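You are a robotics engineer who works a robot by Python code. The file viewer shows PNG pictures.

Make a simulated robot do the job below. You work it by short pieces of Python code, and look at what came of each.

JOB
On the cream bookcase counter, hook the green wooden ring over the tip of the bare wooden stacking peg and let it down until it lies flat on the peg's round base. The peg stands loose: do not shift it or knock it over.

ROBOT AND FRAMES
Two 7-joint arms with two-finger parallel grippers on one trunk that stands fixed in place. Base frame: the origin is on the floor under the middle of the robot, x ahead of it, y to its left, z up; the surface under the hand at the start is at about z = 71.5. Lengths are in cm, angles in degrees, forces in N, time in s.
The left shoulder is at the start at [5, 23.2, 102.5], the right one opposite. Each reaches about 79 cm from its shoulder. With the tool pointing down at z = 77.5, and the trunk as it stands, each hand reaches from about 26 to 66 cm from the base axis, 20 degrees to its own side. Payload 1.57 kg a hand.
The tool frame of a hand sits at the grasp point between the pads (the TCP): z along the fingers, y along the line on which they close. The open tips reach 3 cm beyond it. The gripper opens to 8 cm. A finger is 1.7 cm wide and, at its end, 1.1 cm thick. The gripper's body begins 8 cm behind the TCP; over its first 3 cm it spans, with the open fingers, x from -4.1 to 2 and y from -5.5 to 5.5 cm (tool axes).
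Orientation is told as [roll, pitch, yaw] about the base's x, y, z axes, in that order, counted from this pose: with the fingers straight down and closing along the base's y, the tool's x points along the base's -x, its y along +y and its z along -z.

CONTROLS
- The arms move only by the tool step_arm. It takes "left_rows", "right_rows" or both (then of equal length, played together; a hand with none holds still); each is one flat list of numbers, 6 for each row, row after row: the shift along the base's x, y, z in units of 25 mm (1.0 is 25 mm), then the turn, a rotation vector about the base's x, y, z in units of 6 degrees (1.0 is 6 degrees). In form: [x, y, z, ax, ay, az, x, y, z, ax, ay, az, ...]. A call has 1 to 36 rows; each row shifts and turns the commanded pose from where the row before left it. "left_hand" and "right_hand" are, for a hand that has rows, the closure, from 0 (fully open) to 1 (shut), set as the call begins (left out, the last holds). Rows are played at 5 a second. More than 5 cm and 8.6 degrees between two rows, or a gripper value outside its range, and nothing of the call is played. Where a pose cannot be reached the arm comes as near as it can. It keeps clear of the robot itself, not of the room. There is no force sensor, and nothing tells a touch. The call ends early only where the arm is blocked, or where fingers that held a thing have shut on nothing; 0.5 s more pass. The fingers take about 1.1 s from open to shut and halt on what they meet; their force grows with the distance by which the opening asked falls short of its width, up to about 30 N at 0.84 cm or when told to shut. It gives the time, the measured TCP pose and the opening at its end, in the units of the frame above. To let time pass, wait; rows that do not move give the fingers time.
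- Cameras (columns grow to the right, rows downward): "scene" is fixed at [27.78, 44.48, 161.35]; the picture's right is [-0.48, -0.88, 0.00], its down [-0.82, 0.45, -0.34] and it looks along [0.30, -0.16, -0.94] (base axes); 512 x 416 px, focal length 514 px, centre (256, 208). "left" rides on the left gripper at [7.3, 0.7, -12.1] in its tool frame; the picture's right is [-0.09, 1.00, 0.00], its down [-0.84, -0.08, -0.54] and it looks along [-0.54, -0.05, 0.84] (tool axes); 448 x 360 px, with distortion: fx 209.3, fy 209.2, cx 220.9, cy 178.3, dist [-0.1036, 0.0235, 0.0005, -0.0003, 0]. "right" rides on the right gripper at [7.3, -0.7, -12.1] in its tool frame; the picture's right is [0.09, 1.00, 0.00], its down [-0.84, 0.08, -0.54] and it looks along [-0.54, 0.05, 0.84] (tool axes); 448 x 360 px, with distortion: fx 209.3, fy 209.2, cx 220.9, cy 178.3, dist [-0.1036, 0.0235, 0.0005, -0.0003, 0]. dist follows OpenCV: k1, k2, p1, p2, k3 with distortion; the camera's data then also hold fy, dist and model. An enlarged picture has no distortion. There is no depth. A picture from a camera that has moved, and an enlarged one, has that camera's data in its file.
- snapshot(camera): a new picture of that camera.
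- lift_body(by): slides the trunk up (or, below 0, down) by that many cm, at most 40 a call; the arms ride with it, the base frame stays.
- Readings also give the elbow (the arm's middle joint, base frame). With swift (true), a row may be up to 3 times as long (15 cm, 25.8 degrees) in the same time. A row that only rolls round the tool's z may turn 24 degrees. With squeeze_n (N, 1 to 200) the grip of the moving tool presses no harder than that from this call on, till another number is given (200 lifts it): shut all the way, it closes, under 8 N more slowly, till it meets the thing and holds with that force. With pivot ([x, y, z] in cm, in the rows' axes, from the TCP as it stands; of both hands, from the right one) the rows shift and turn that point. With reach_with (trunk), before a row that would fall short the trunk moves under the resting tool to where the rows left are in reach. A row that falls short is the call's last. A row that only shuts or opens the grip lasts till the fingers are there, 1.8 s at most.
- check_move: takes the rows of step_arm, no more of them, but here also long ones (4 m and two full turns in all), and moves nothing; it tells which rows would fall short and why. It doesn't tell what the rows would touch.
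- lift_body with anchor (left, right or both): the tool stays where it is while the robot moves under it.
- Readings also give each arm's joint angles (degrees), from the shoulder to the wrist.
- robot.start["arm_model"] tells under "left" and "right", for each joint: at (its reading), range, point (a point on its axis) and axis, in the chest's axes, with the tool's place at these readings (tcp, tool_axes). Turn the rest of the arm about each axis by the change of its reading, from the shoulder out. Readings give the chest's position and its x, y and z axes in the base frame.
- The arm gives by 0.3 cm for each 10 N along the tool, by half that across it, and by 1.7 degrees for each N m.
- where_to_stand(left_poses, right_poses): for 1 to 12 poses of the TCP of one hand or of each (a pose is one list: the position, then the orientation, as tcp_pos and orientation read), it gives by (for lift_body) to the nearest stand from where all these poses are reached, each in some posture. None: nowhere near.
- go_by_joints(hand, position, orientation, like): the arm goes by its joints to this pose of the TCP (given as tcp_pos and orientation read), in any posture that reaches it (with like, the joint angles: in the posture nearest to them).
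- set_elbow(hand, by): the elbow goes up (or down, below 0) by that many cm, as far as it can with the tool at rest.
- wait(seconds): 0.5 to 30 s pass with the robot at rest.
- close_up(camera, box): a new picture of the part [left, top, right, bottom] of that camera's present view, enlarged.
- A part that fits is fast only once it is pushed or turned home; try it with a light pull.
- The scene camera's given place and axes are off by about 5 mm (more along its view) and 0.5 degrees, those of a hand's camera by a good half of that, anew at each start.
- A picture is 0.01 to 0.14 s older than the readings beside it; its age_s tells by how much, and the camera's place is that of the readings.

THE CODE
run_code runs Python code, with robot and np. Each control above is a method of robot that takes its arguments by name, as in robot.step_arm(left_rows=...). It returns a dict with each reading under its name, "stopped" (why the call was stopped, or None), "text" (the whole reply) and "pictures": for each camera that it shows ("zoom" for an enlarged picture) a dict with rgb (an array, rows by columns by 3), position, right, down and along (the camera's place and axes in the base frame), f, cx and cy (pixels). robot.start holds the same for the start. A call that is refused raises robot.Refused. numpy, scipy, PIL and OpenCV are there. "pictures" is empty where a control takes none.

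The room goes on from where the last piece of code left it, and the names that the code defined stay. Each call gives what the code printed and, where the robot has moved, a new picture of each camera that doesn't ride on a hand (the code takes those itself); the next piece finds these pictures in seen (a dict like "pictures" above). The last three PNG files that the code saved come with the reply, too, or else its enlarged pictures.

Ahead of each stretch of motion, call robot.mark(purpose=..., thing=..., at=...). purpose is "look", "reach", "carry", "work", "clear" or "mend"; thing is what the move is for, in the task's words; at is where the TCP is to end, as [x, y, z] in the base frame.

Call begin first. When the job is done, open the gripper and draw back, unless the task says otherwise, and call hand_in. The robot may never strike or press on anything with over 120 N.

Request:
begin()

```text
The code runs in /workdir/runs/start0.
t: 0.0
left_tcp_pos: [30.73, 42.28, 100.62]
left_orientation: [-0.1, 0.0, 0.1]
left_grip_width: 8.01
left_joint angles: [13.7, 115.0, 6.1, 108.0, 120.1, -100.8, 19.3]
left_elbow: [4.19, 49.87, 115.2]
right_tcp_pos: [40.78, 5.08, 96.89]
right_orientation: [0.0, 0.1, 0.1]
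right_grip_width: 8.0
right_joint angles: [101.8, -0.1, -74.5, 76.2, -81.8, 107.6, -100.8]
right_elbow: [33.78, -21.26, 109.27]
trunk travel left (down, up): [-19.4, 24.9]
chest position: [0.09, 0.02, 102.57]
chest axes: [[1.0, 0.0, 0.0], [0.0, 1.0, 0.0], [0.0, 0.0, 1.0]]
at 0 s; pictures: scene
```

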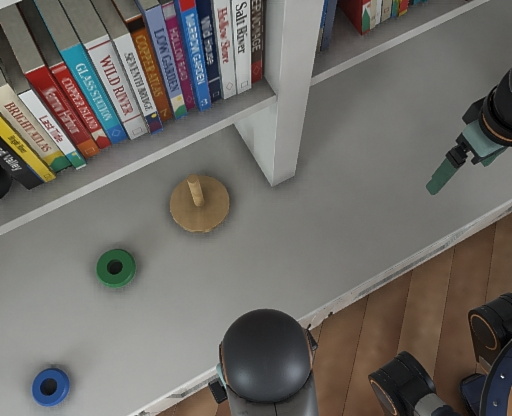

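```python
from PIL import Image
import json
s=robot.start
print({k:v for k,v in s.items() if k not in('pictures','text')})
P=s['pictures']['scene']
print({k:v for k,v in P.items() if k!='rgb'})
def save(p,n): Image.fromarray(p['rgb']).save(n)
z1=robot.close_up(camera='scene',box=[160,160,240,240])['pictures']['zoom']
z2=robot.close_up(camera='scene',box=[76,228,156,308])['pictures']['zoom']
for z in (z1,z2): print({k:v for k,v in z.items() if k!='rgb'}, z['rgb'].shape)
save(z1,'a.png');save(z2,'b.png')
L0=robot.snapshot(camera='left')['pictures']['left']
R0=robot.snapshot(camera='right')['pictures']['right']
print({k:v for k,v in L0.items() if k!='rgb'})
print({k:v for k,v in R0.items() if k!='rgb'})
Image.fromarray(np.hstack([L0['rgb'],R0['rgb']])).resize((1792,720)).save('c.png')
```

```text
{'stopped': None, 't': 0.0, 'left_tcp_pos': [30.73, 42.28, 100.62], 'left_orientation': [-0.1, 0.0, 0.1], 'left_grip_width': 8.01, 'left_joint angles': [13.7, 115.0, 6.1, 108.0, 120.1, -100.8, 19.3], 'left_elbow': [4.19, 49.87, 115.2], 'right_tcp_pos': [40.78, 5.08, 96.89], 'right_orientation': [0.0, 0.1, 0.1], 'right_grip_width': 8.0, 'right_joint angles': [101.8, -0.1, -74.5, 76.2, -81.8, 107.6, -100.8], 'right_elbow': [33.78, -21.26, 109.27], 'trunk travel left (down, up)': [-19.4, 24.9], 'chest position': [0.09, 0.02, 102.57], 'chest axes': [[1.0, 0.0, 0.0], [0.0, 1.0, 0.0], [0.0, 0.0, 1.0]], 'arm_model': {'left': {'at': [13.73, 115.02, 6.15, 107.99, 120.11, -100.75, 19.27], 'range': [[-66.0, 170.0], [-23.0, 147.0], [-147.0, 147.0], [2.0, 144.0], [-164.0, 164.0], [-115.0, 115.0], [-172.0, 172.0]], 'point': [[5.0, 16.77, 0.0], [5.0, 23.21, 0.0], [4.11, 31.21, 3.63], [3.93, 49.8, 12.76], [12.78, 48.55, 15.45], [30.76, 42.3, 19.08], [30.76, 42.3, 13.58]], 'axis': [[0.0, -1.0, 0.0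], [0.9714, 0.0, 0.2373], [0.1004, -0.9061, -0.4109], [0.3179, 0.4206, -0.8498], [-0.9277, 0.3229, -0.1872], [-0.3287, -0.9444, 0.0], [-0.0006, 0.0002, 1.0]], 'slides': [False, False, False, False, False, False, False], 'tcp': [30.77, 42.29, -1.92], 'tool_axes': [[-1.0, -0.0013, -0.0006], [-0.0013, 1.0, -0.0002], [0.0006, -0.0002, -1.0]]}, 'right': {'at': [101.79, -0.13, -74.5, 76.18, -81.79, 107.57, -100.82], 'range': [[-66.0, 170.0], [-23.0, 147.0], [-147.0, 147.0], [2.0, 144.0], [-164.0, 164.0], [-115.0, 115.0], [-172.0, 172.0]], 'point': [[5.0, -16.77, 0.0], [5.0, -23.21, 0.0], [13.65, -23.19, 1.8], [33.72, -21.21, 6.54], [37.27, -13.13, 9.57], [40.74, 5.01, 15.43], [40.74, 5.02, 9.93]], 'axis': [[0.0, -1.0, 0.0], [0.2043, 0.0, -0.9789], [0.9789, 0.0023, 0.2043], [-0.1962, -0.2672, 0.9435], [0.1788, 0.9363, 0.3023], [-0.9823, 0.1875, 0.0002], [-0.0001, 0.0005, -1.0]], 'slides': [False, False, False, False, False, False, False], 'tcp': [40.74, 5.03, -5.57], 'tool_axes': [[-1.0, -0.0003, 0.0001], [-0.0003, 1.0, 0.0005], [-0.0001, 0.0005, -1.0]]}}}
{'position': array([ 27.78,  44.48, 161.35]), 'right': array([-0.4816, -0.8764,  0.    ]), 'down': array([-0.8237,  0.4526, -0.3415]), 'along': array([ 0.2993, -0.1644, -0.9399]), 'f': 514.4, 'cx': 256.0, 'cy': 208.0, 'age_s': 0.024}
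{'position': array([ 27.78,  44.48, 161.35]), 'right': array([-0.4816, -0.8764,  0.    ]), 'down': array([-0.8237,  0.4526, -0.3415]), 'along': array([ 0.2993, -0.1644, -0.9399]), 'f': 2674.7, 'cx': 547.2, 'cy': 249.6, 'age_s': 0.024} (416, 512, 3)
{'position': array([ 27.78,  44.48, 161.35]), 'right': array([-0.4816, -0.8764,  0.    ]), 'down': array([-0.8237,  0.4526, -0.3415]), 'along': array([ 0.2993, -0.1644, -0.9399]), 'f': 2674.7, 'cx': 984.0, 'cy': -104.0, 'age_s': 0.024} (416, 512, 3)
{'position': array([ 23.46,  43.03, 112.76]), 'right': array([ 9.080e-02,  9.959e-01, -4.000e-04]), 'down': array([ 0.8367, -0.0761,  0.5424]), 'along': array([ 0.5402, -0.0495, -0.8401]), 'f': 209.3, 'cx': 220.9, 'cy': 178.3, 'fy': 209.2, 'dist': array([-0.1036,  0.0235,  0.0005, -0.0003,  0.    ]), 'model': 'radial', 'age_s': 0.043}
{'position': array([ 33.62,   4.38, 109.08]), 'right': array([-9.330e-02,  9.956e-01,  8.000e-04]), 'down': array([0.8366, 0.078 , 0.5422]), 'along': array([ 0.5398,  0.0513, -0.8403]), 'f': 209.3, 'cx': 220.9, 'cy': 178.3, 'fy': 209.2, 'dist': array([-0.1036,  0.0235,  0.0005, -0.0003,  0.    ]), 'model': 'radial', 'age_s': 0.029}
at 0 s; pictures: a.png, b.png, c.png
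```

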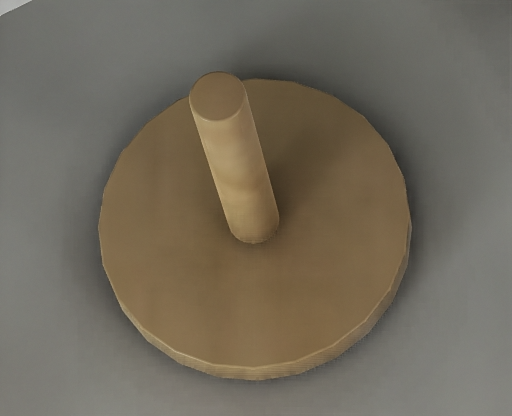

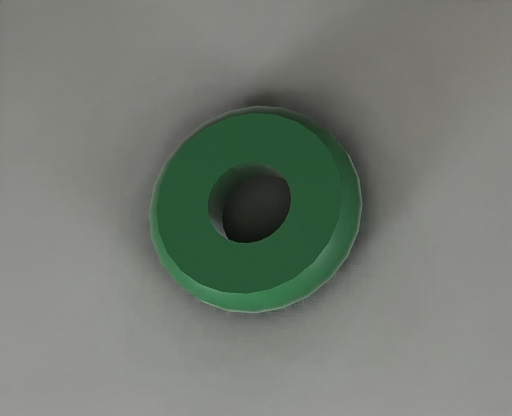

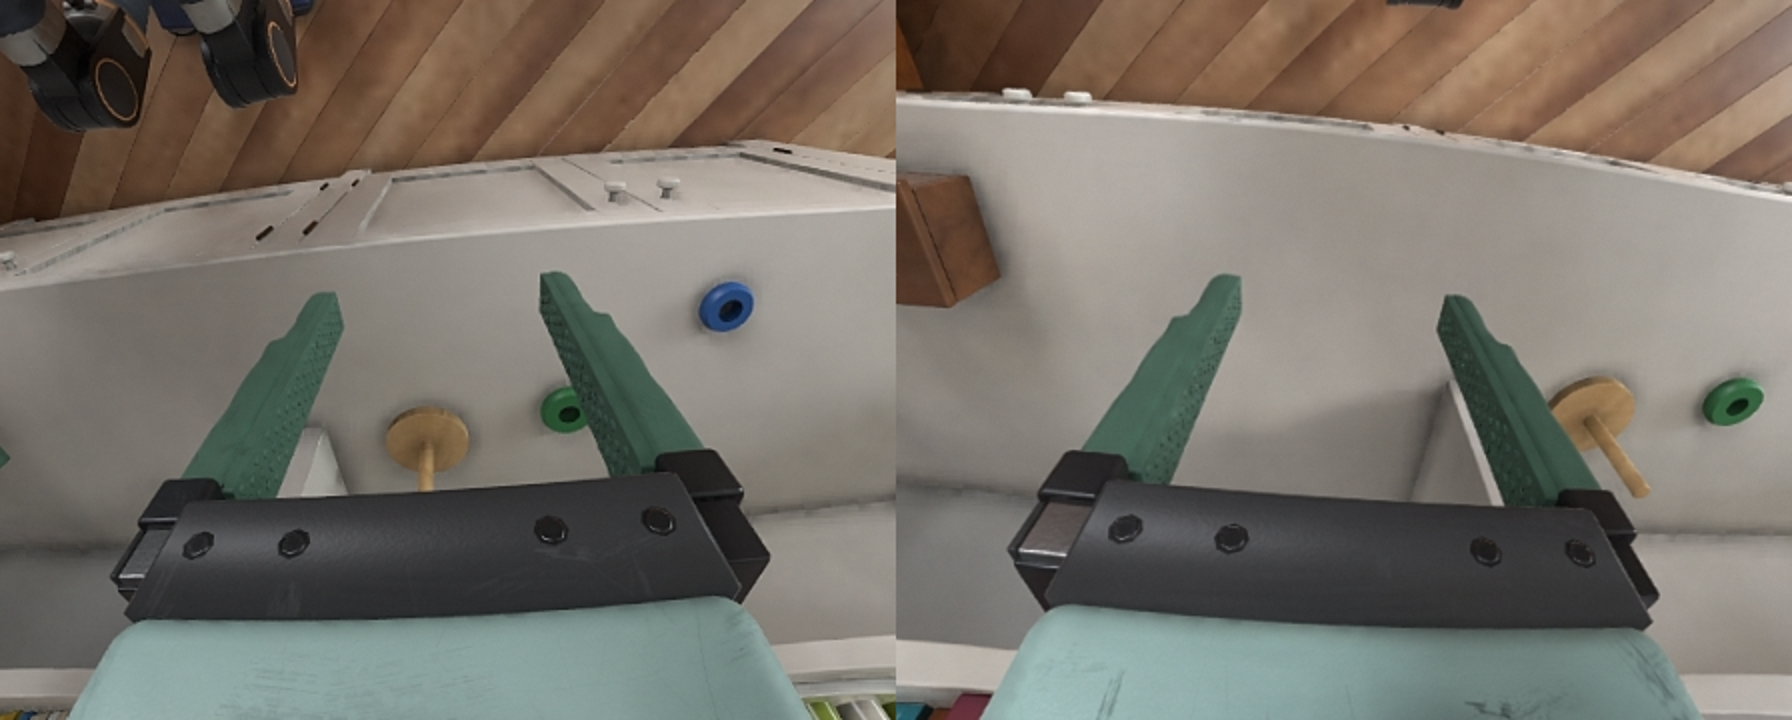

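```python
zr=robot.close_up(camera='right',box=[310,170,448,270])['pictures']['zoom']
zl=robot.close_up(camera='left',box=[180,170,310,270])['pictures']['zoom']
for z in (zr,zl): print({k:v for k,v in z.items() if k!='rgb'}, z['rgb'].shape)
def up(p,k=2): 
    im=Image.fromarray(p['rgb']); return im.resize((im.width*k,im.height*k),Image.LANCZOS)
up(zr).save('a.png');up(zl).save('b.png'); up(P,3).save('c.png')
def ray(p,u,v):
    import cv2
    if p.get('dist') is not None and np.any(p['dist']):
        K=np.array([[p['f'],0,p['cx']],[0,p.get('fy',p['f']),p['cy']],[0,0,1]])
        x,y=cv2.undistortPoints(np.array([[[u,v]]],float),K,np.array(p['dist']))[0,0]
    else:
        x=(u-p['cx'])/p['f'];y=(v-p['cy'])/p.get('fy',p['f'])
    d=np.array(p['along'])+x*np.array(p['right'])+y*np.array(p['down'])
    return np.array(p['position']),d/np.linalg.norm(d)
def onz(p,u,v,z):
    o,d=ray(p,u,v);return o+d*(z-o[2])/d[2]
def tri(rs):
    A=np.zeros((3,3));b=np.zeros(3)
    for o,d in rs:
        M=np.eye(3)-np.outer(d,d);A+=M;b+=M@o
    x=np.linalg.solve(A,b)
    return x,[np.linalg.norm(np.cross(x-o,d)) for o,d in rs]
print(onz(z1,254,222,73),onz(z2,249,203,73.5))
```

```text
{'position': array([ 33.62,   4.38, 109.08]), 'right': array([-9.330e-02,  9.956e-01,  8.000e-04]), 'down': array([0.8366, 0.078 , 0.5422]), 'along': array([ 0.5398,  0.0513, -0.8403]), 'f': 571.4, 'cx': -248.3, 'cy': 51.7, 'age_s': 0.029} (358, 448, 3)
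{'position': array([ 23.46,  43.03, 112.76]), 'right': array([ 9.080e-02,  9.959e-01, -4.000e-04]), 'down': array([ 0.8367, -0.0761,  0.5424]), 'along': array([ 0.5402, -0.0495, -0.8401]), 'f': 697.4, 'cx': 139.2, 'cy': 34.5, 'age_s': 0.043} (358, 448, 3)
[61.80303196 37.5922629  73.        ] [58.02635441 55.9990812  73.5       ]
at 0 s; pictures: a.png, b.png, c.png
```

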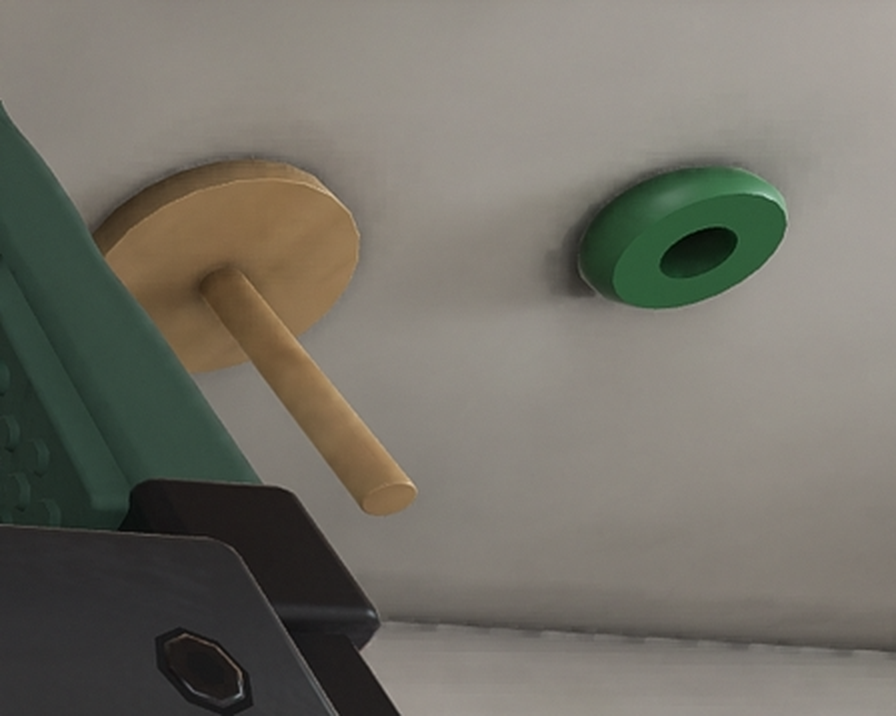

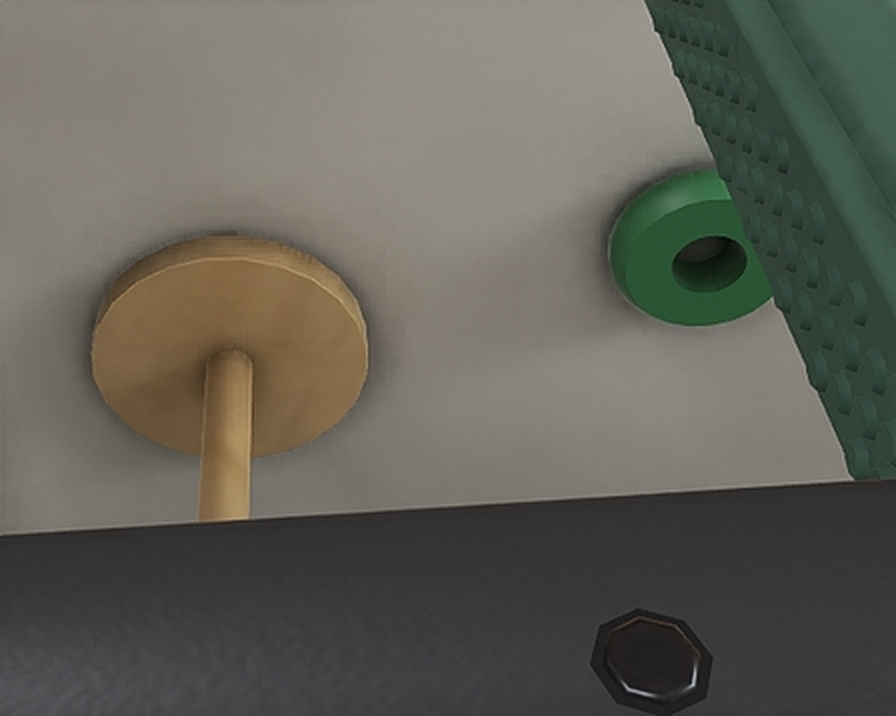

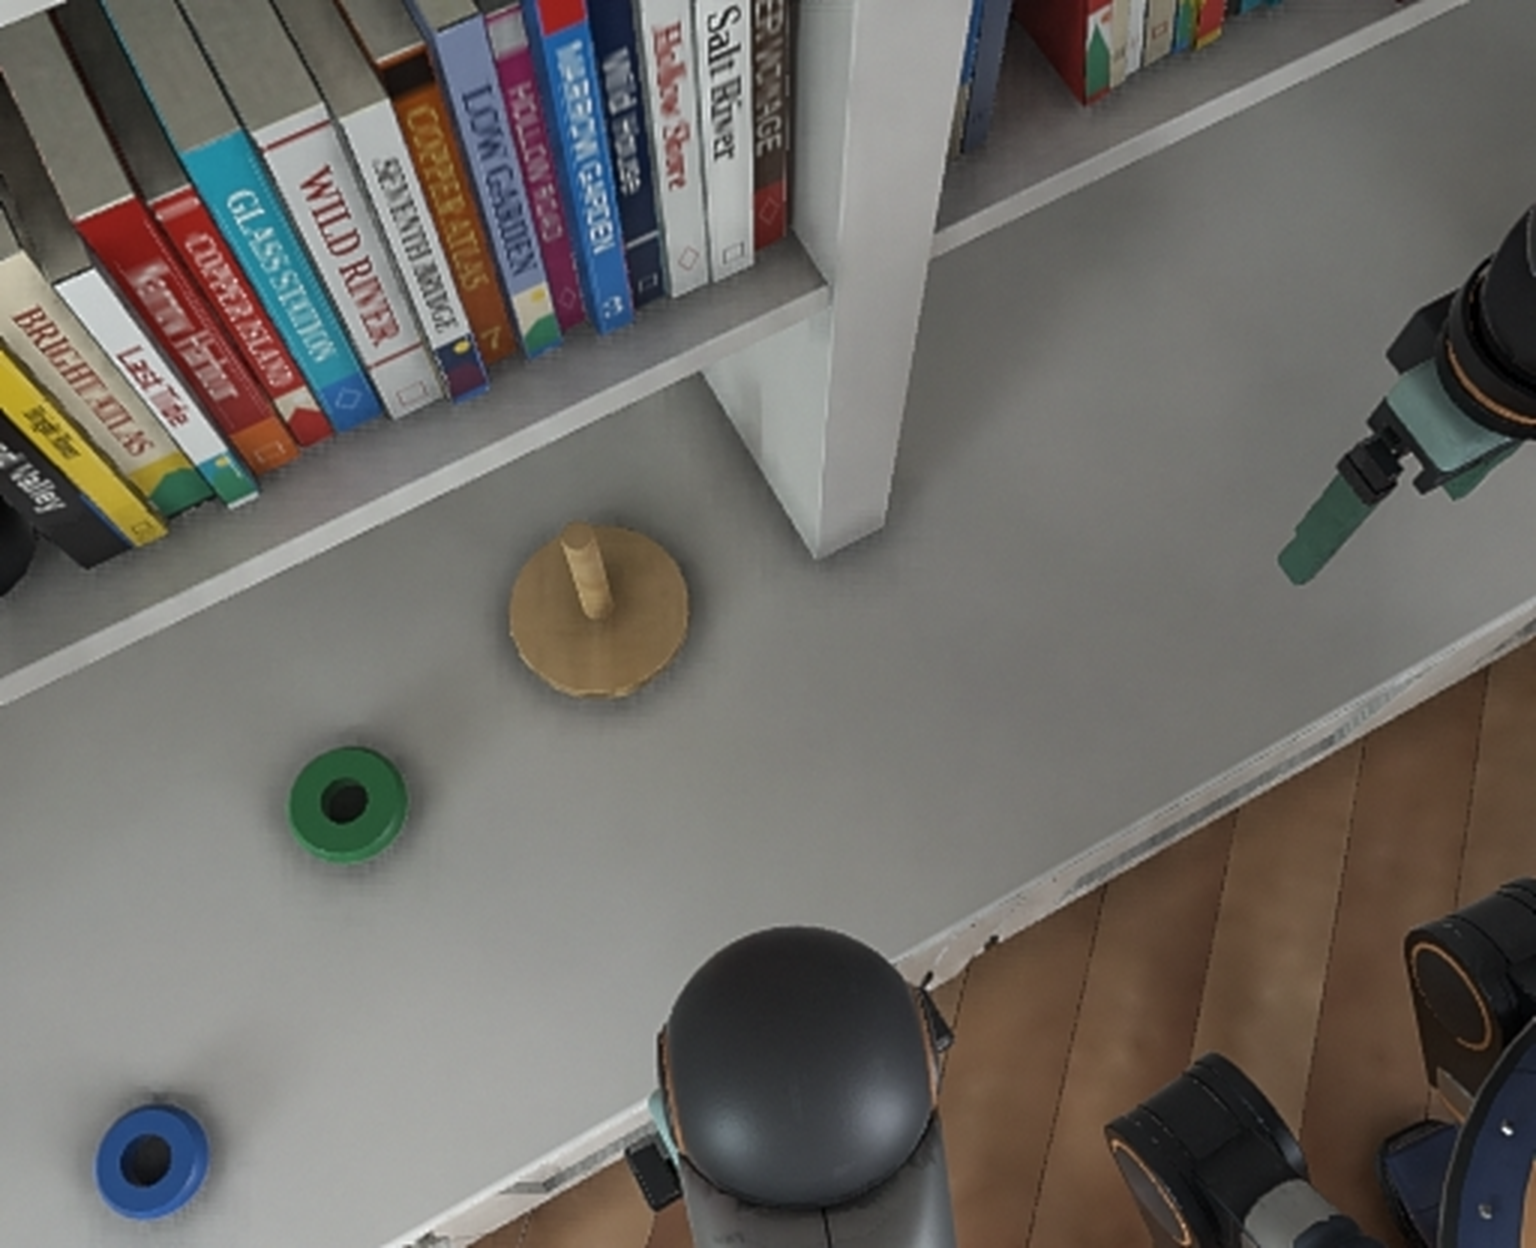

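```python
print('ring top',tri([ray(z2,249,203),ray(zr,698.5/2,252/2),ray(zl,709/2,263.5/2)]))
print('ring top s+l',tri([ray(z2,249,203),ray(zl,709/2,263.5/2)]))
print('ring top r+l',tri([ray(zr,698.5/2,252/2),ray(zl,709/2,263.5/2)]))
print('peg base',tri([ray(z1,254,221),ray(zr,223/2,281/2),ray(zl,230/2,363/2)]))
print('peg base rl',tri([ray(zr,223/2,281/2),ray(zl,230/2,363/2)]))
print('peg tip',tri([ray(z1,217,96),ray(zr,389/2,498/2)]))
# sizes
for n,p,a,b,z in [('ring out',z2,(150,212),(362,207),72.5),('ring hole',z2,(208,205),(291,201),73.5),('peg',z1,(189,98),(245,94),85),('base',z1,(99,226),(411,220),73)]:
    print(n,np.linalg.norm(onz(p,*a,z)-onz(p,*b,z)))
print('blue',onz(P,146/3,1160/3,73.3))
print('divider',onz(P,818/3,558/3,71.5),onz(P,886/3,524/3,71.5),onz(P,703/3,375/3,71.5))
print('front edge',onz(P,650/3,1098/3,71.5),onz(P,1536/3,597/3,71.5))
for z in (90,95,100,105,110): print(z,'shelf',onz(P,828/3,287/3,z),onz(P,0,680/3,z))
```

```text
ring top (array([58.7654752 , 55.85094329, 73.19319816]), [np.float64(0.6354962340900312), np.float64(0.5315187561840558), np.float64(0.1110503958602223)])
ring top s+l (array([57.81514115, 55.67692835, 74.32728832]), [np.float64(0.2259894885683943), np.float64(0.22598948856841056)])
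ring top r+l (array([59.28562553, 55.94523166, 72.99887002]), [np.float64(0.15618989041774406), np.float64(0.15618989041773446)])
peg base (array([62.36097845, 37.45700519, 73.00290707]), [np.float64(0.5012260026269689), np.float64(0.4232883357359416), np.float64(0.1635189177188483)])
peg base rl (array([62.90007931, 37.51376717, 72.75111616]), [np.float64(0.08030633706127524), np.float64(0.08030633706130005)])
peg tip (array([62.45421598, 37.35078657, 83.73238207]), [np.float64(0.4310521041824234), np.float64(0.4310521041824238)])
ring out 7.172672252213313
ring hole 2.7748673474844647
peg 1.7365558073794805
base 10.998623603224129
blue [45.02519833 73.264727   73.3       ]
divider [58.74888941 23.87910377 71.5       ] [58.70188058 18.95327214 71.5       ] [73.72989408 24.1180641  71.5       ]
front edge [34.92836616 48.0602094  71.5       ] [ 34.90267794 -14.05939859  71.5       ]
90 shelf [65.74647048 19.96522073 90.        ] [65.92298815 66.07170019 90.        ]
95 shelf [63.08589091 21.68314499 95.        ] [63.25003874 64.55861678 95.        ]
100 shelf [ 60.42531134  23.40106926 100.        ] [ 60.57708932  63.04553338 100.        ]
105 shelf [ 57.76473177  25.11899353 105.        ] [ 57.90413991  61.53244997 105.        ]
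110 shelf [ 55.1041522   26.83691779 110.        ] [ 55.23119049  60.01936657 110.        ]
at 0 s; pictures: none, as the robot has not moved
```

```python
zs=robot.close_up(camera='scene',box=[402,60,512,200])['pictures']['zoom']
zl2=robot.close_up(camera='left',box=[348,280,448,360])['pictures']['zoom']
zs2=robot.close_up(camera='scene',box=[230,60,330,140])['pictures']['zoom']
up(zs).save('a.png');up(zl2).save('b.png');up(zs2).save('c.png')
for z in (zs,zl2,zs2): print({k:v for k,v in z.items() if k in('f','cx','cy')}, z['rgb'].shape)
```

```text
{'f': 1528.4, 'cx': -248.7, 'cy': 439.8} (416, 512, 3)
{'f': 773.6, 'cx': -500.2, 'cy': -398.7} (358, 448, 3)
{'f': 2633.6, 'cx': 133.1, 'cy': 761.0} (416, 512, 3)
at 0 s; pictures: a.png, b.png, c.png
```

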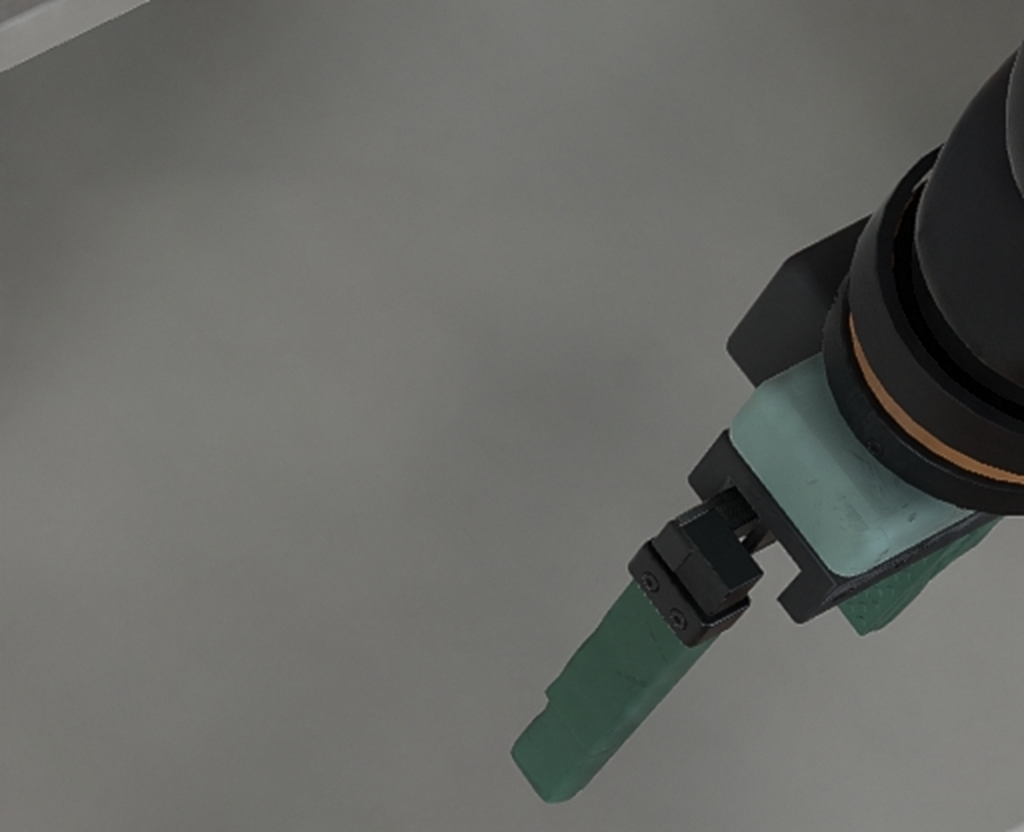

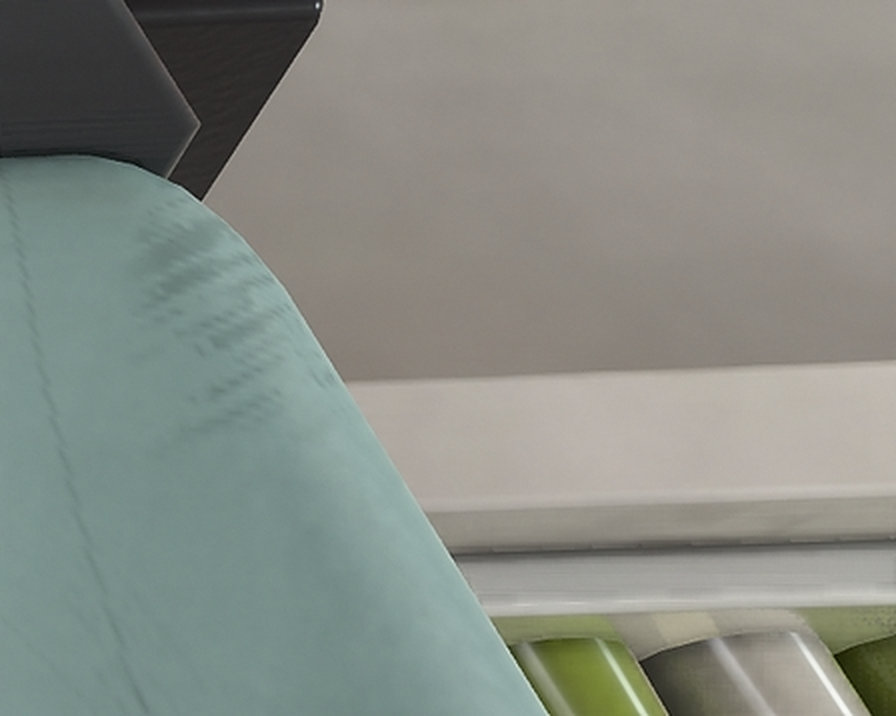

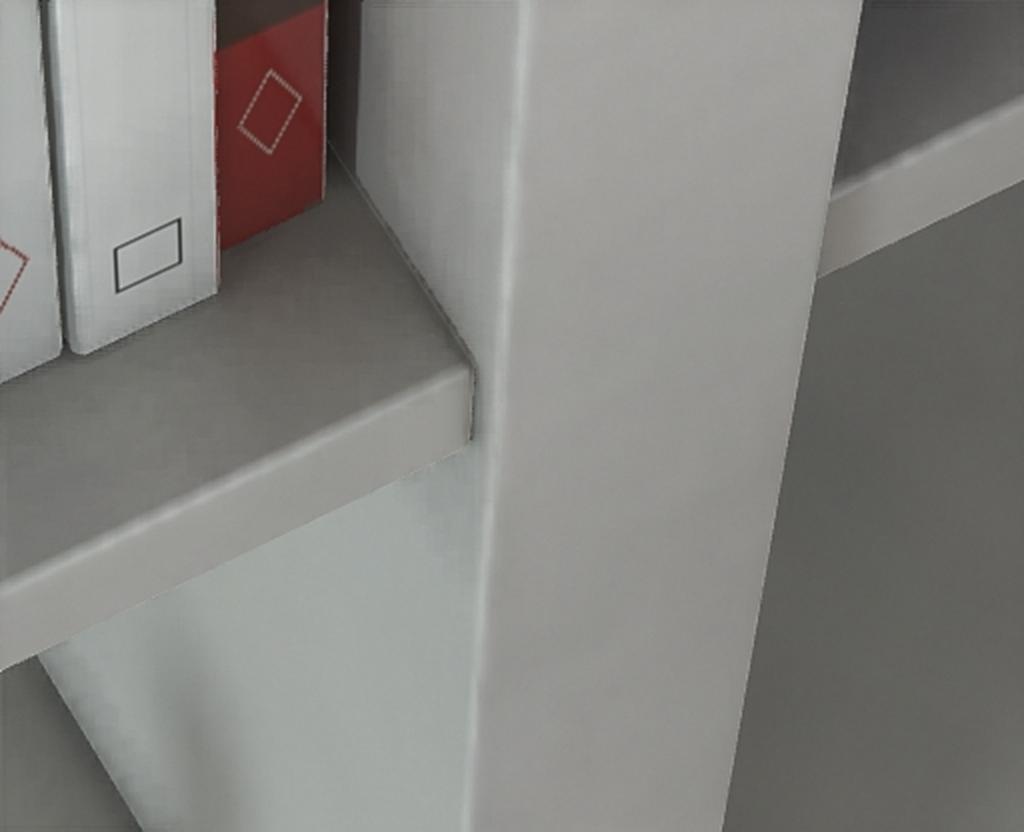

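```python
from scipy.spatial.transform import Rotation as Rot
def xz(r1,r2):
    A=np.array([[r1[1][0],-r2[1][0]],[r1[1][2],-r2[1][2]]]);t=np.linalg.solve(A,(r2[0]-r1[0])[[0,2]]);return r1[0]+t[0]*r1[1], r2[0]+t[1]*r2[1]
print('low',xz(ray(zl2,300,186),ray(zs2,235,220)))
print('top',xz(ray(zl2,300,247),ray(zs2,236,182)))
R0m=np.diag([-1.,1,-1])
def Rm(o): return Rot.from_euler('xyz',o,degrees=True).as_matrix()@R0m
print(Rm([0,-45,20]))
cur=dict(robot.start)
def rows_to(p0,o0,p1,o1,n):
    d=(np.array(p1)-np.array(p0))/2.5/n
    rv=Rot.from_matrix(Rm(o1)@Rm(o0).T).as_rotvec(degrees=True)/6/n
    return list(np.r_[d,rv])*n
for yaw1,yaw2 in ((20,10),(25,15),(10,10)):
    o1=[0,-47,yaw1];o2=[0,-47,yaw2]
    g=np.array([59,55.9,72.5])-2.5*Rm(o1)[:,2]
    pre=g-4*Rm(o1)[:,2]+[0,0,4]
    t=np.array([62.6,37.4,86])-2.5*Rm(o2)[:,2]
    rows=rows_to(cur['left_tcp_pos'],cur['left_orientation'],pre,o1,12)+rows_to(pre,o1,g,o1,3)+rows_to(g,o1,g+[0,0,13],o1,4)+rows_to(g+[0,0,13],o1,t,o2,6)+rows_to(t,o2,t-[0,0,12],o2,4)
    r=robot.check_move(left_rows=[float(x) for x in rows]);print(r['text'])
```

```text
low (array([ 59.19685489,  69.07757381, 100.61105473]), array([ 59.19685489,  24.13815612, 100.61105473]))
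top (array([ 59.27691509,  67.68204901, 102.33634423]), array([ 59.27691509,  24.1350186 , 102.33634423]))
[[-6.64463024e-01 -3.42020143e-01  6.64463024e-01]
 [-2.41844763e-01  9.39692621e-01  2.41844763e-01]
 [-7.07106781e-01 -2.77555756e-17 -7.07106781e-01]]
every row is in reach
every row is in reach
every row is in reach
at 0 s; pictures: scene
```

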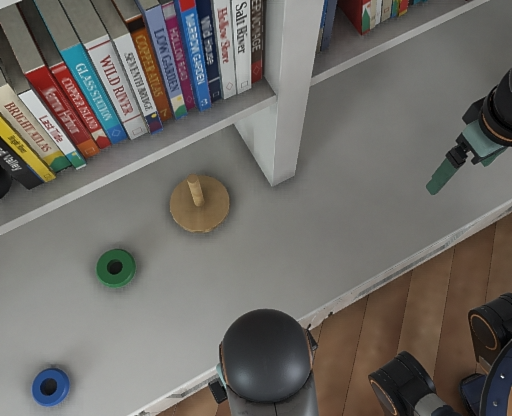

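```python
cmd_p=np.array(cur['left_tcp_pos'],float);cmd_R=Rm(cur['left_orientation'])
def play(ps,Rs,**kw):
    global cmd_p,cmd_R,cur
    rows=[];p0,R0_=cmd_p,cmd_R
    for p,R in zip(ps,Rs):
        rows+=list((p-p0)/2.5)+list(Rot.from_matrix(R@R0_.T).as_rotvec(degrees=True)/6);p0,R0_=p,R
    r=robot.step_arm(left_rows=[float(x) for x in rows],**kw)
    cmd_p,cmd_R,cur=p0,R0_,r
    print({k:v for k,v in r.items() if k.startswith('left') or k in('stopped','t','chest position')},'cmd',cmd_p.round(2))
    return r
def move(p1,R1,n,**kw):
    p1=np.array(p1,float);s=(1-np.cos(np.pi*np.arange(1,n+1)/n))/2
    rv=Rot.from_matrix(R1@cmd_R.T).as_rotvec()
    return play([cmd_p+(p1-cmd_p)*k for k in s],[Rot.from_rotvec(rv*k).as_matrix()@cmd_R for k in s],**kw)
Rg=Rm([0,-45,20])
ring=np.array([59.0,55.9,72.5])
g=ring-2.5*Rg[:,2]
pre=g-5*Rg[:,2]+[0,0,1]
robot.mark(purpose='reach',thing='green wooden ring',at=[float(x) for x in g])
move(pre,Rg,13)
L1=robot.snapshot(camera='left')['pictures']['left']
up(L1,2).save('a.png')
```

```text
{'stopped': None, 't': 3.0, 'left_tcp_pos': [54.08, 53.98, 78.56], 'left_orientation': [-0.1, -45.0, 20.1], 'left_grip_width': 8.01, 'left_joint angles': [-53.0, 112.6, 21.3, 87.9, 56.5, -24.5, 68.0], 'left_elbow': [15.78, 50.26, 108.78], "left joints allow a turn about the tool's z of": [360.0, -110.0], 'chest position': [0.1, 0.01, 102.57]} cmd [54.02 54.09 78.8 ]
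at 3 s; pictures: scene, a.png
```

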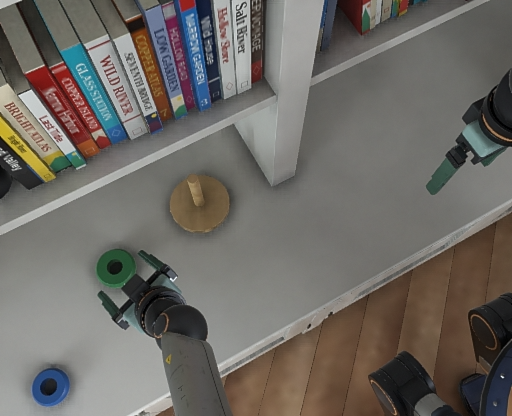

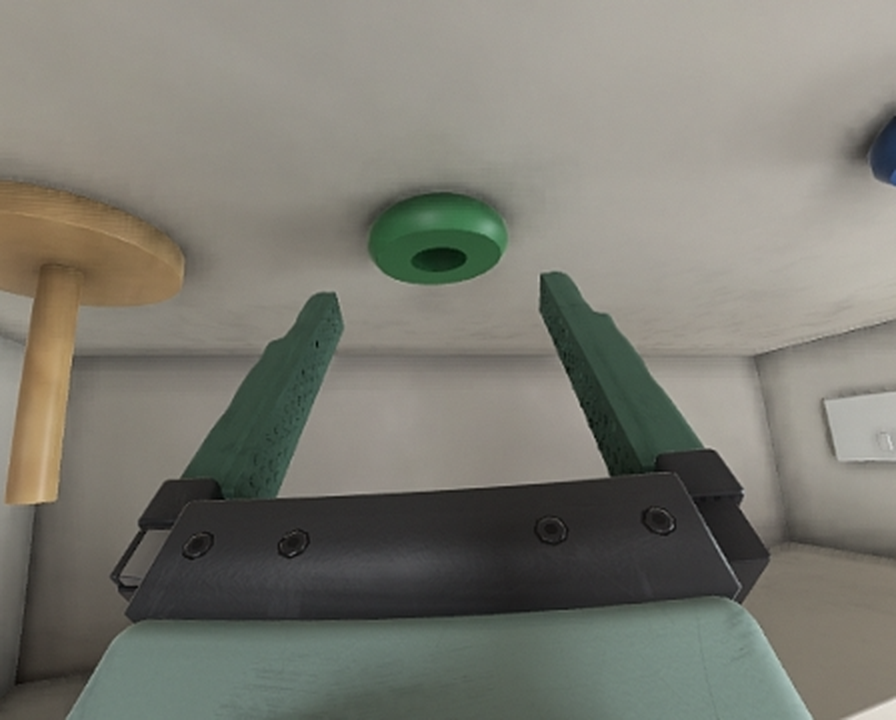

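```python
a1=robot.close_up(camera='left',box=[145,70,295,190])['pictures']['zoom']
a2=robot.close_up(camera='left',box=[0,80,110,265])['pictures']['zoom']
a3=robot.close_up(camera='scene',box=[80,235,190,325])['pictures']['zoom']
up(a1,3).save('a.png');up(a2,3).save('b.png');up(a3,2).save('c.png')
for z in (a1,a2,a3): print({k:v for k,v in z.items() if k!='rgb'})
def proj(p,X):
    d=np.atleast_2d(X)-p['position'];z=d@p['along']
    return np.c_[p['cx']+p['f']*(d@p['right'])/z,p['cy']+p['f']*(d@p['down'])/z]
T1=np.array(cur['left_tcp_pos']);R1=Rm(cur['left_orientation'])
for y in (-4,4):
    for x in (-.85,.85):
        X=T1+R1@[x,y,3];print(x,y,proj(a1,X)*3,proj(a3,X)*2)
```

```text
{'position': array([40.85, 50.09, 82.17]), 'right': array([-0.2784,  0.9584,  0.0625]), 'down': array([2.213e-01, 7.000e-04, 9.752e-01]), 'along': array([ 0.9346,  0.2853, -0.2123]), 'f': 599.6, 'cx': 226.5, 'cy': 324.0, 'age_s': 0.032}
{'position': array([40.85, 50.09, 82.17]), 'right': array([-0.2784,  0.9584,  0.0625]), 'down': array([2.213e-01, 7.000e-04, 9.752e-01]), 'along': array([ 0.9346,  0.2853, -0.2123]), 'f': 362.2, 'cx': 446.1, 'cy': 190.9, 'age_s': 0.032}
{'position': array([ 27.78,  44.48, 161.35]), 'right': array([-0.4816, -0.8764,  0.    ]), 'down': array([-0.8237,  0.4526, -0.3415]), 'along': array([ 0.2993, -0.1644, -0.9399]), 'f': 2377.6, 'cx': 815.3, 'cy': -124.8, 'age_s': 0.047}
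-0.85 -4 [[258.49648676 848.10472439]] [[517.68655577 127.32951758]]
0.85 -4 [[218.01372541 686.24465305]] [[577.46932867 185.93871092]]
-0.85 4 [[1090.4547165   780.51466604]] [[196.74448912 452.61772874]]
0.85 4 [[1096.36480059  610.63398802]] [[261.15870074 509.36920541]]
at 3 s; pictures: a.png, b.png, c.png
```

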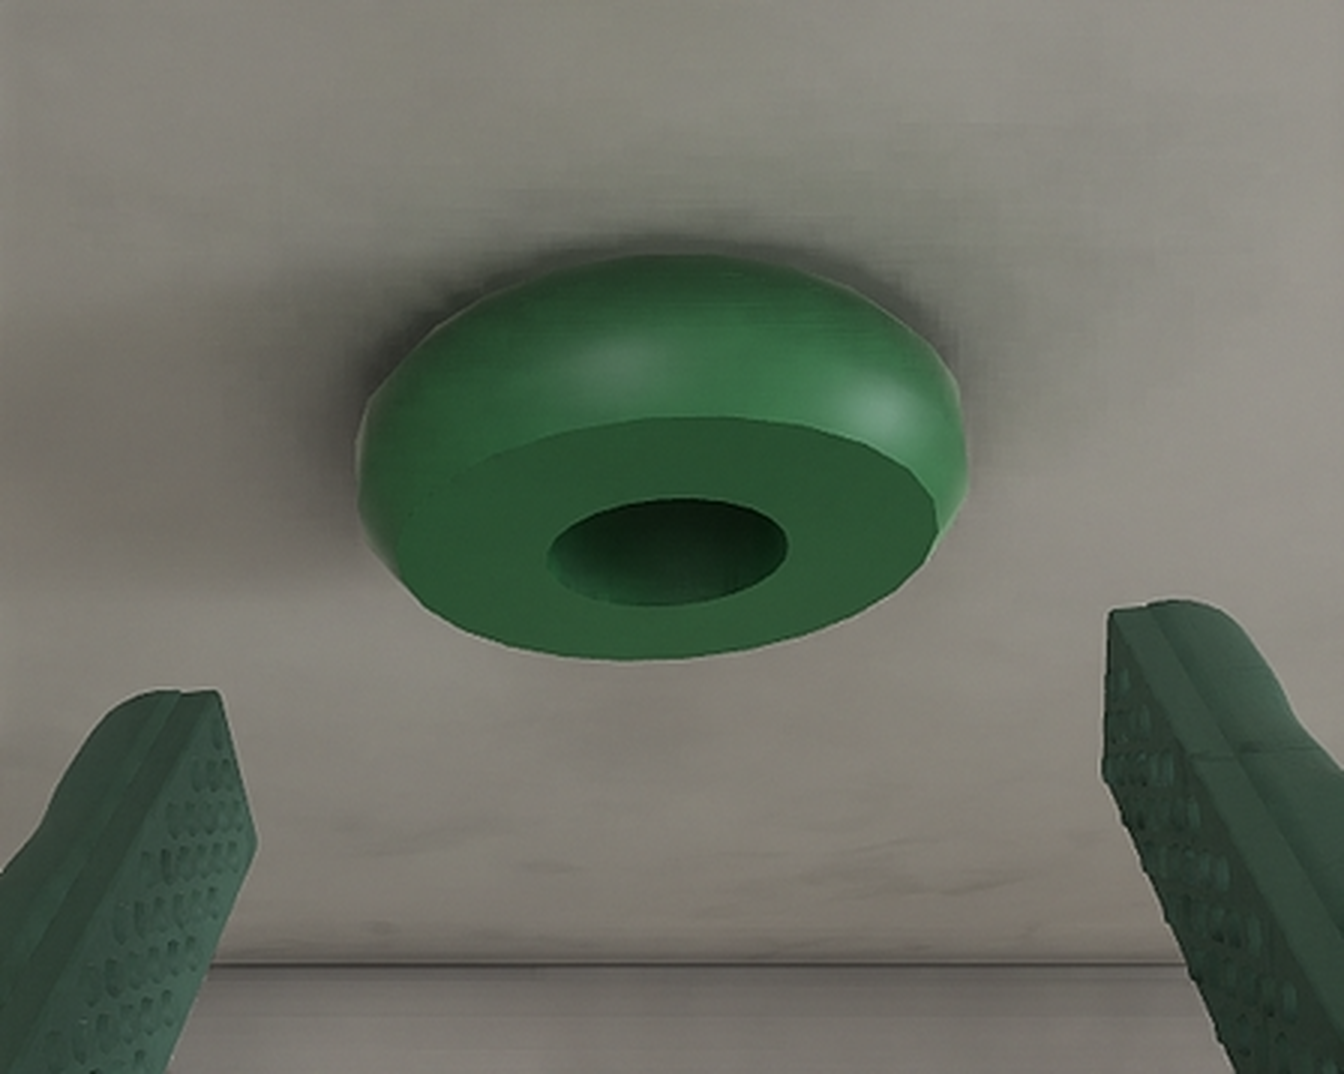

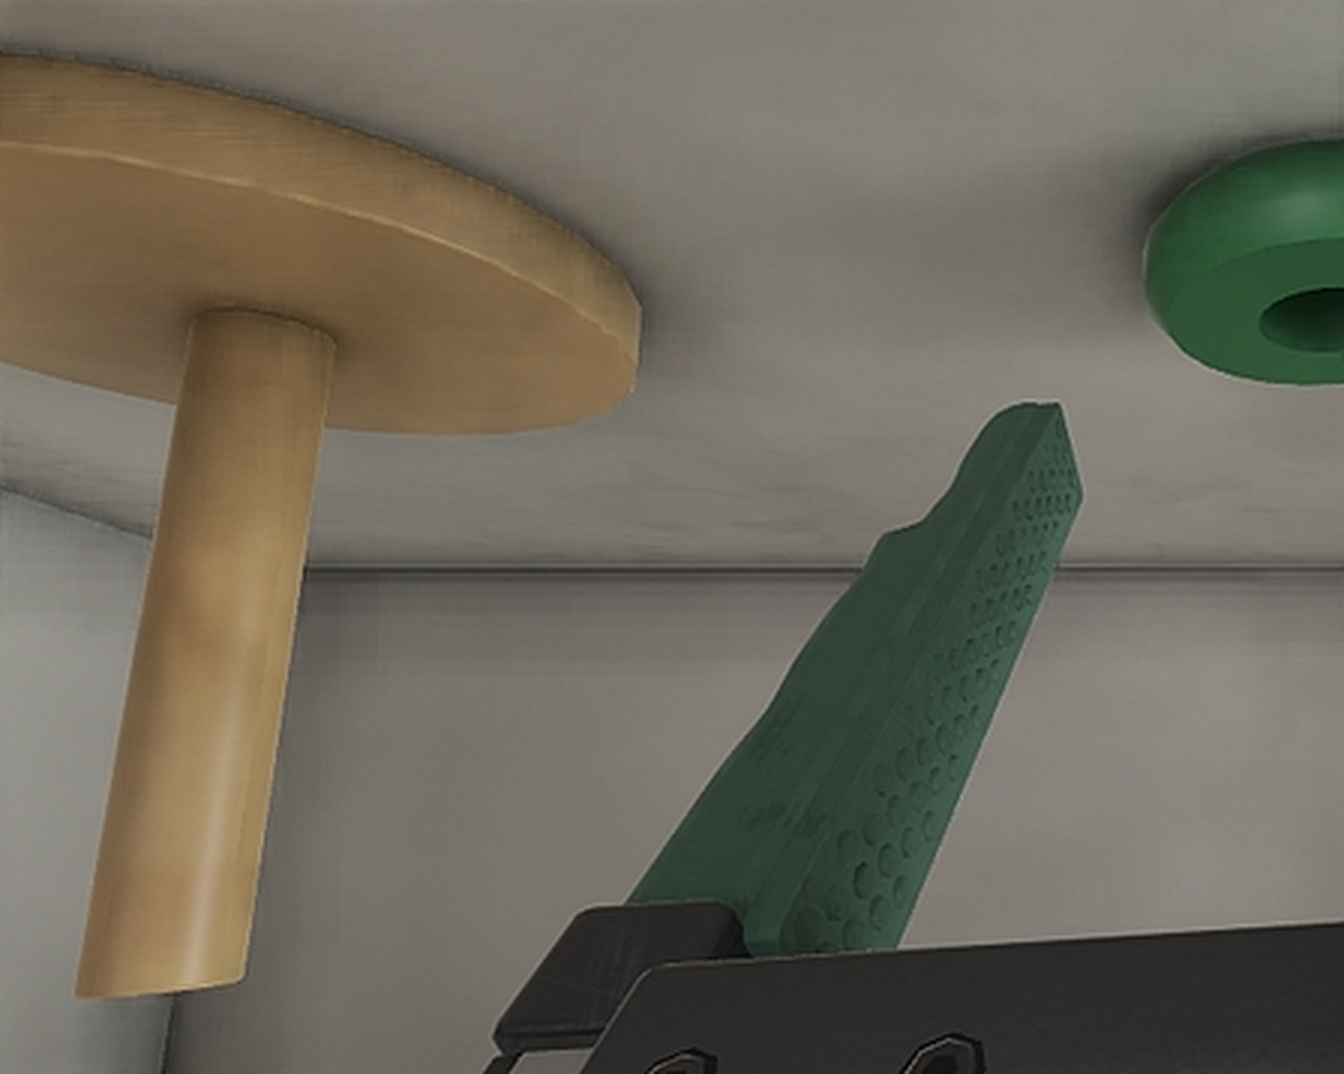

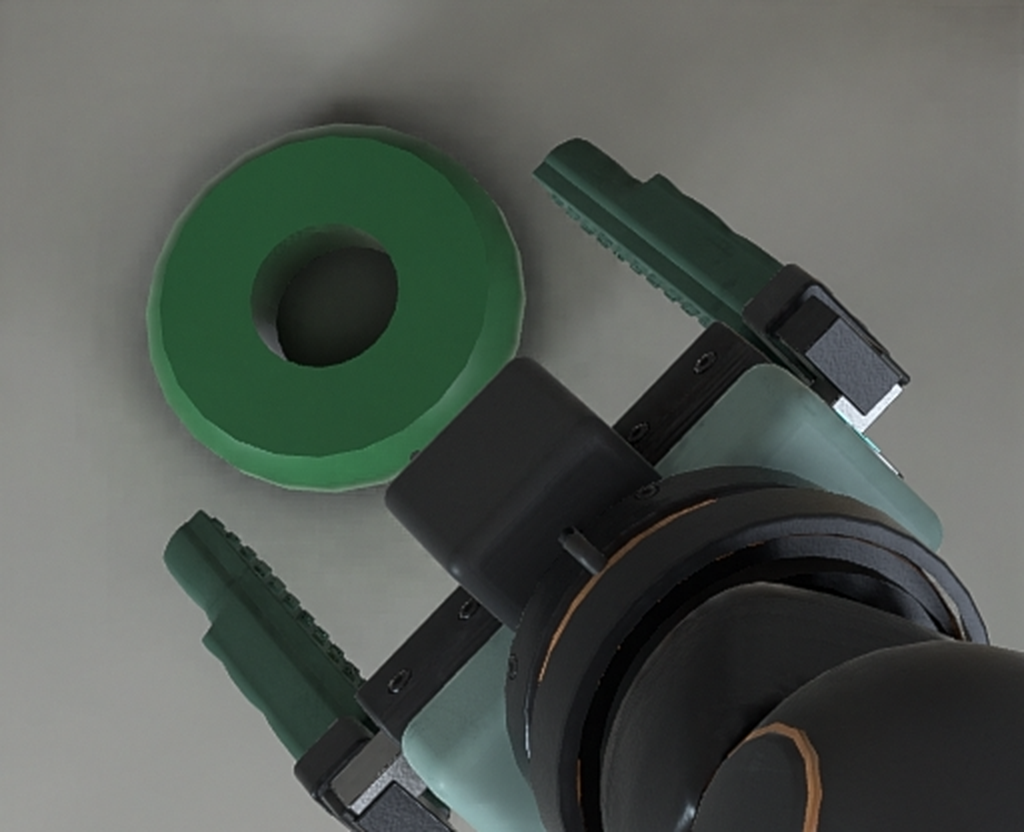

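```python
off=np.array([11,51])/2/a3['f']
def sray(p,u,v): return ray(p,u-off[0]*p['f'],v-off[1]*p['f'])
print('ring top s+l1',tri([sray(a3,325/2,296/2),ray(a1,668/3,554/3)]))
print('ring top all',tri([sray(a3,325/2,296/2),ray(a1,668/3,554/3),ray(zr,698.5/2,252/2),ray(zl,709/2,263.5/2)]))
print('peg base',tri([sray(z1,254,221),ray(zr,223/2,281/2),ray(zl,230/2,363/2),ray(a2,263/3,335/3)]))
print('peg tip',tri([sray(z1,217,96),ray(zr,389/2,498/2),ray(a2,161/3,986/3)]))
# base thickness
Xe=onz(a2,400/3,220/3,72.8);print(Xe)
for z in (71.3,71.5,71.7): print(z,proj(a2,[Xe[0],Xe[1],z])*3)
from PIL import ImageDraw
def overlay(p,circs,k=3,o=(0,0)):
    im=up(p,k);d=ImageDraw.Draw(im);t=np.linspace(0,2*np.pi,90)
    for c,r,col in circs:
        q=(proj(p,np.array(c)+r*np.c_[np.cos(t),np.sin(t),0*t])+np.array(o)*p['f'])*k
        d.line([tuple(x) for x in q],fill=col,width=1)
    return im
rt=tri([sray(a3,325/2,296/2),ray(a1,668/3,554/3)])[0]
overlay(a1,[(rt,1.38,'red'),(rt,3.08,'red'),(rt-[0,0,1],3.55,'yellow'),(rt-[0,0,2],3.08,'cyan')]).save('a.png')
overlay(a3,[(rt,1.38,'red'),(rt,3.08,'red'),(rt-[0,0,1],3.55,'yellow'),(rt-[0,0,2],1.38,'cyan')],2,off).save('b.png')
```

```text
ring top s+l1 (array([59.17349041, 55.84357481, 73.07658311]), [np.float64(0.02240617735595019), np.float64(0.02240617735594919)])
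ring top all (array([59.21502202, 55.870746  , 73.05905343]), [np.float64(0.05251109202648232), np.float64(0.009880935605055405), np.float64(0.17619718302981918), np.float64(0.1462209158442857)])
peg base (array([62.90212694, 37.42833685, 72.84906683]), [np.float64(0.17095468473565684), np.float64(0.041306261532661384), np.float64(0.17089512699373602), np.float64(0.07990203652648666)])
peg tip (array([63.02767236, 37.3668591 , 83.71535623]), [np.float64(0.0890847773354165), np.float64(0.03828471407159874), np.float64(0.07009966655703856)])
[58.58598664 41.36769716 72.8       ]
71.3 [[412.00321995 129.87877323]]
71.5 [[410.42868665 141.68886234]]
71.7 [[408.84595554 153.56044077]]
at 3 s; pictures: a.png, b.png
```

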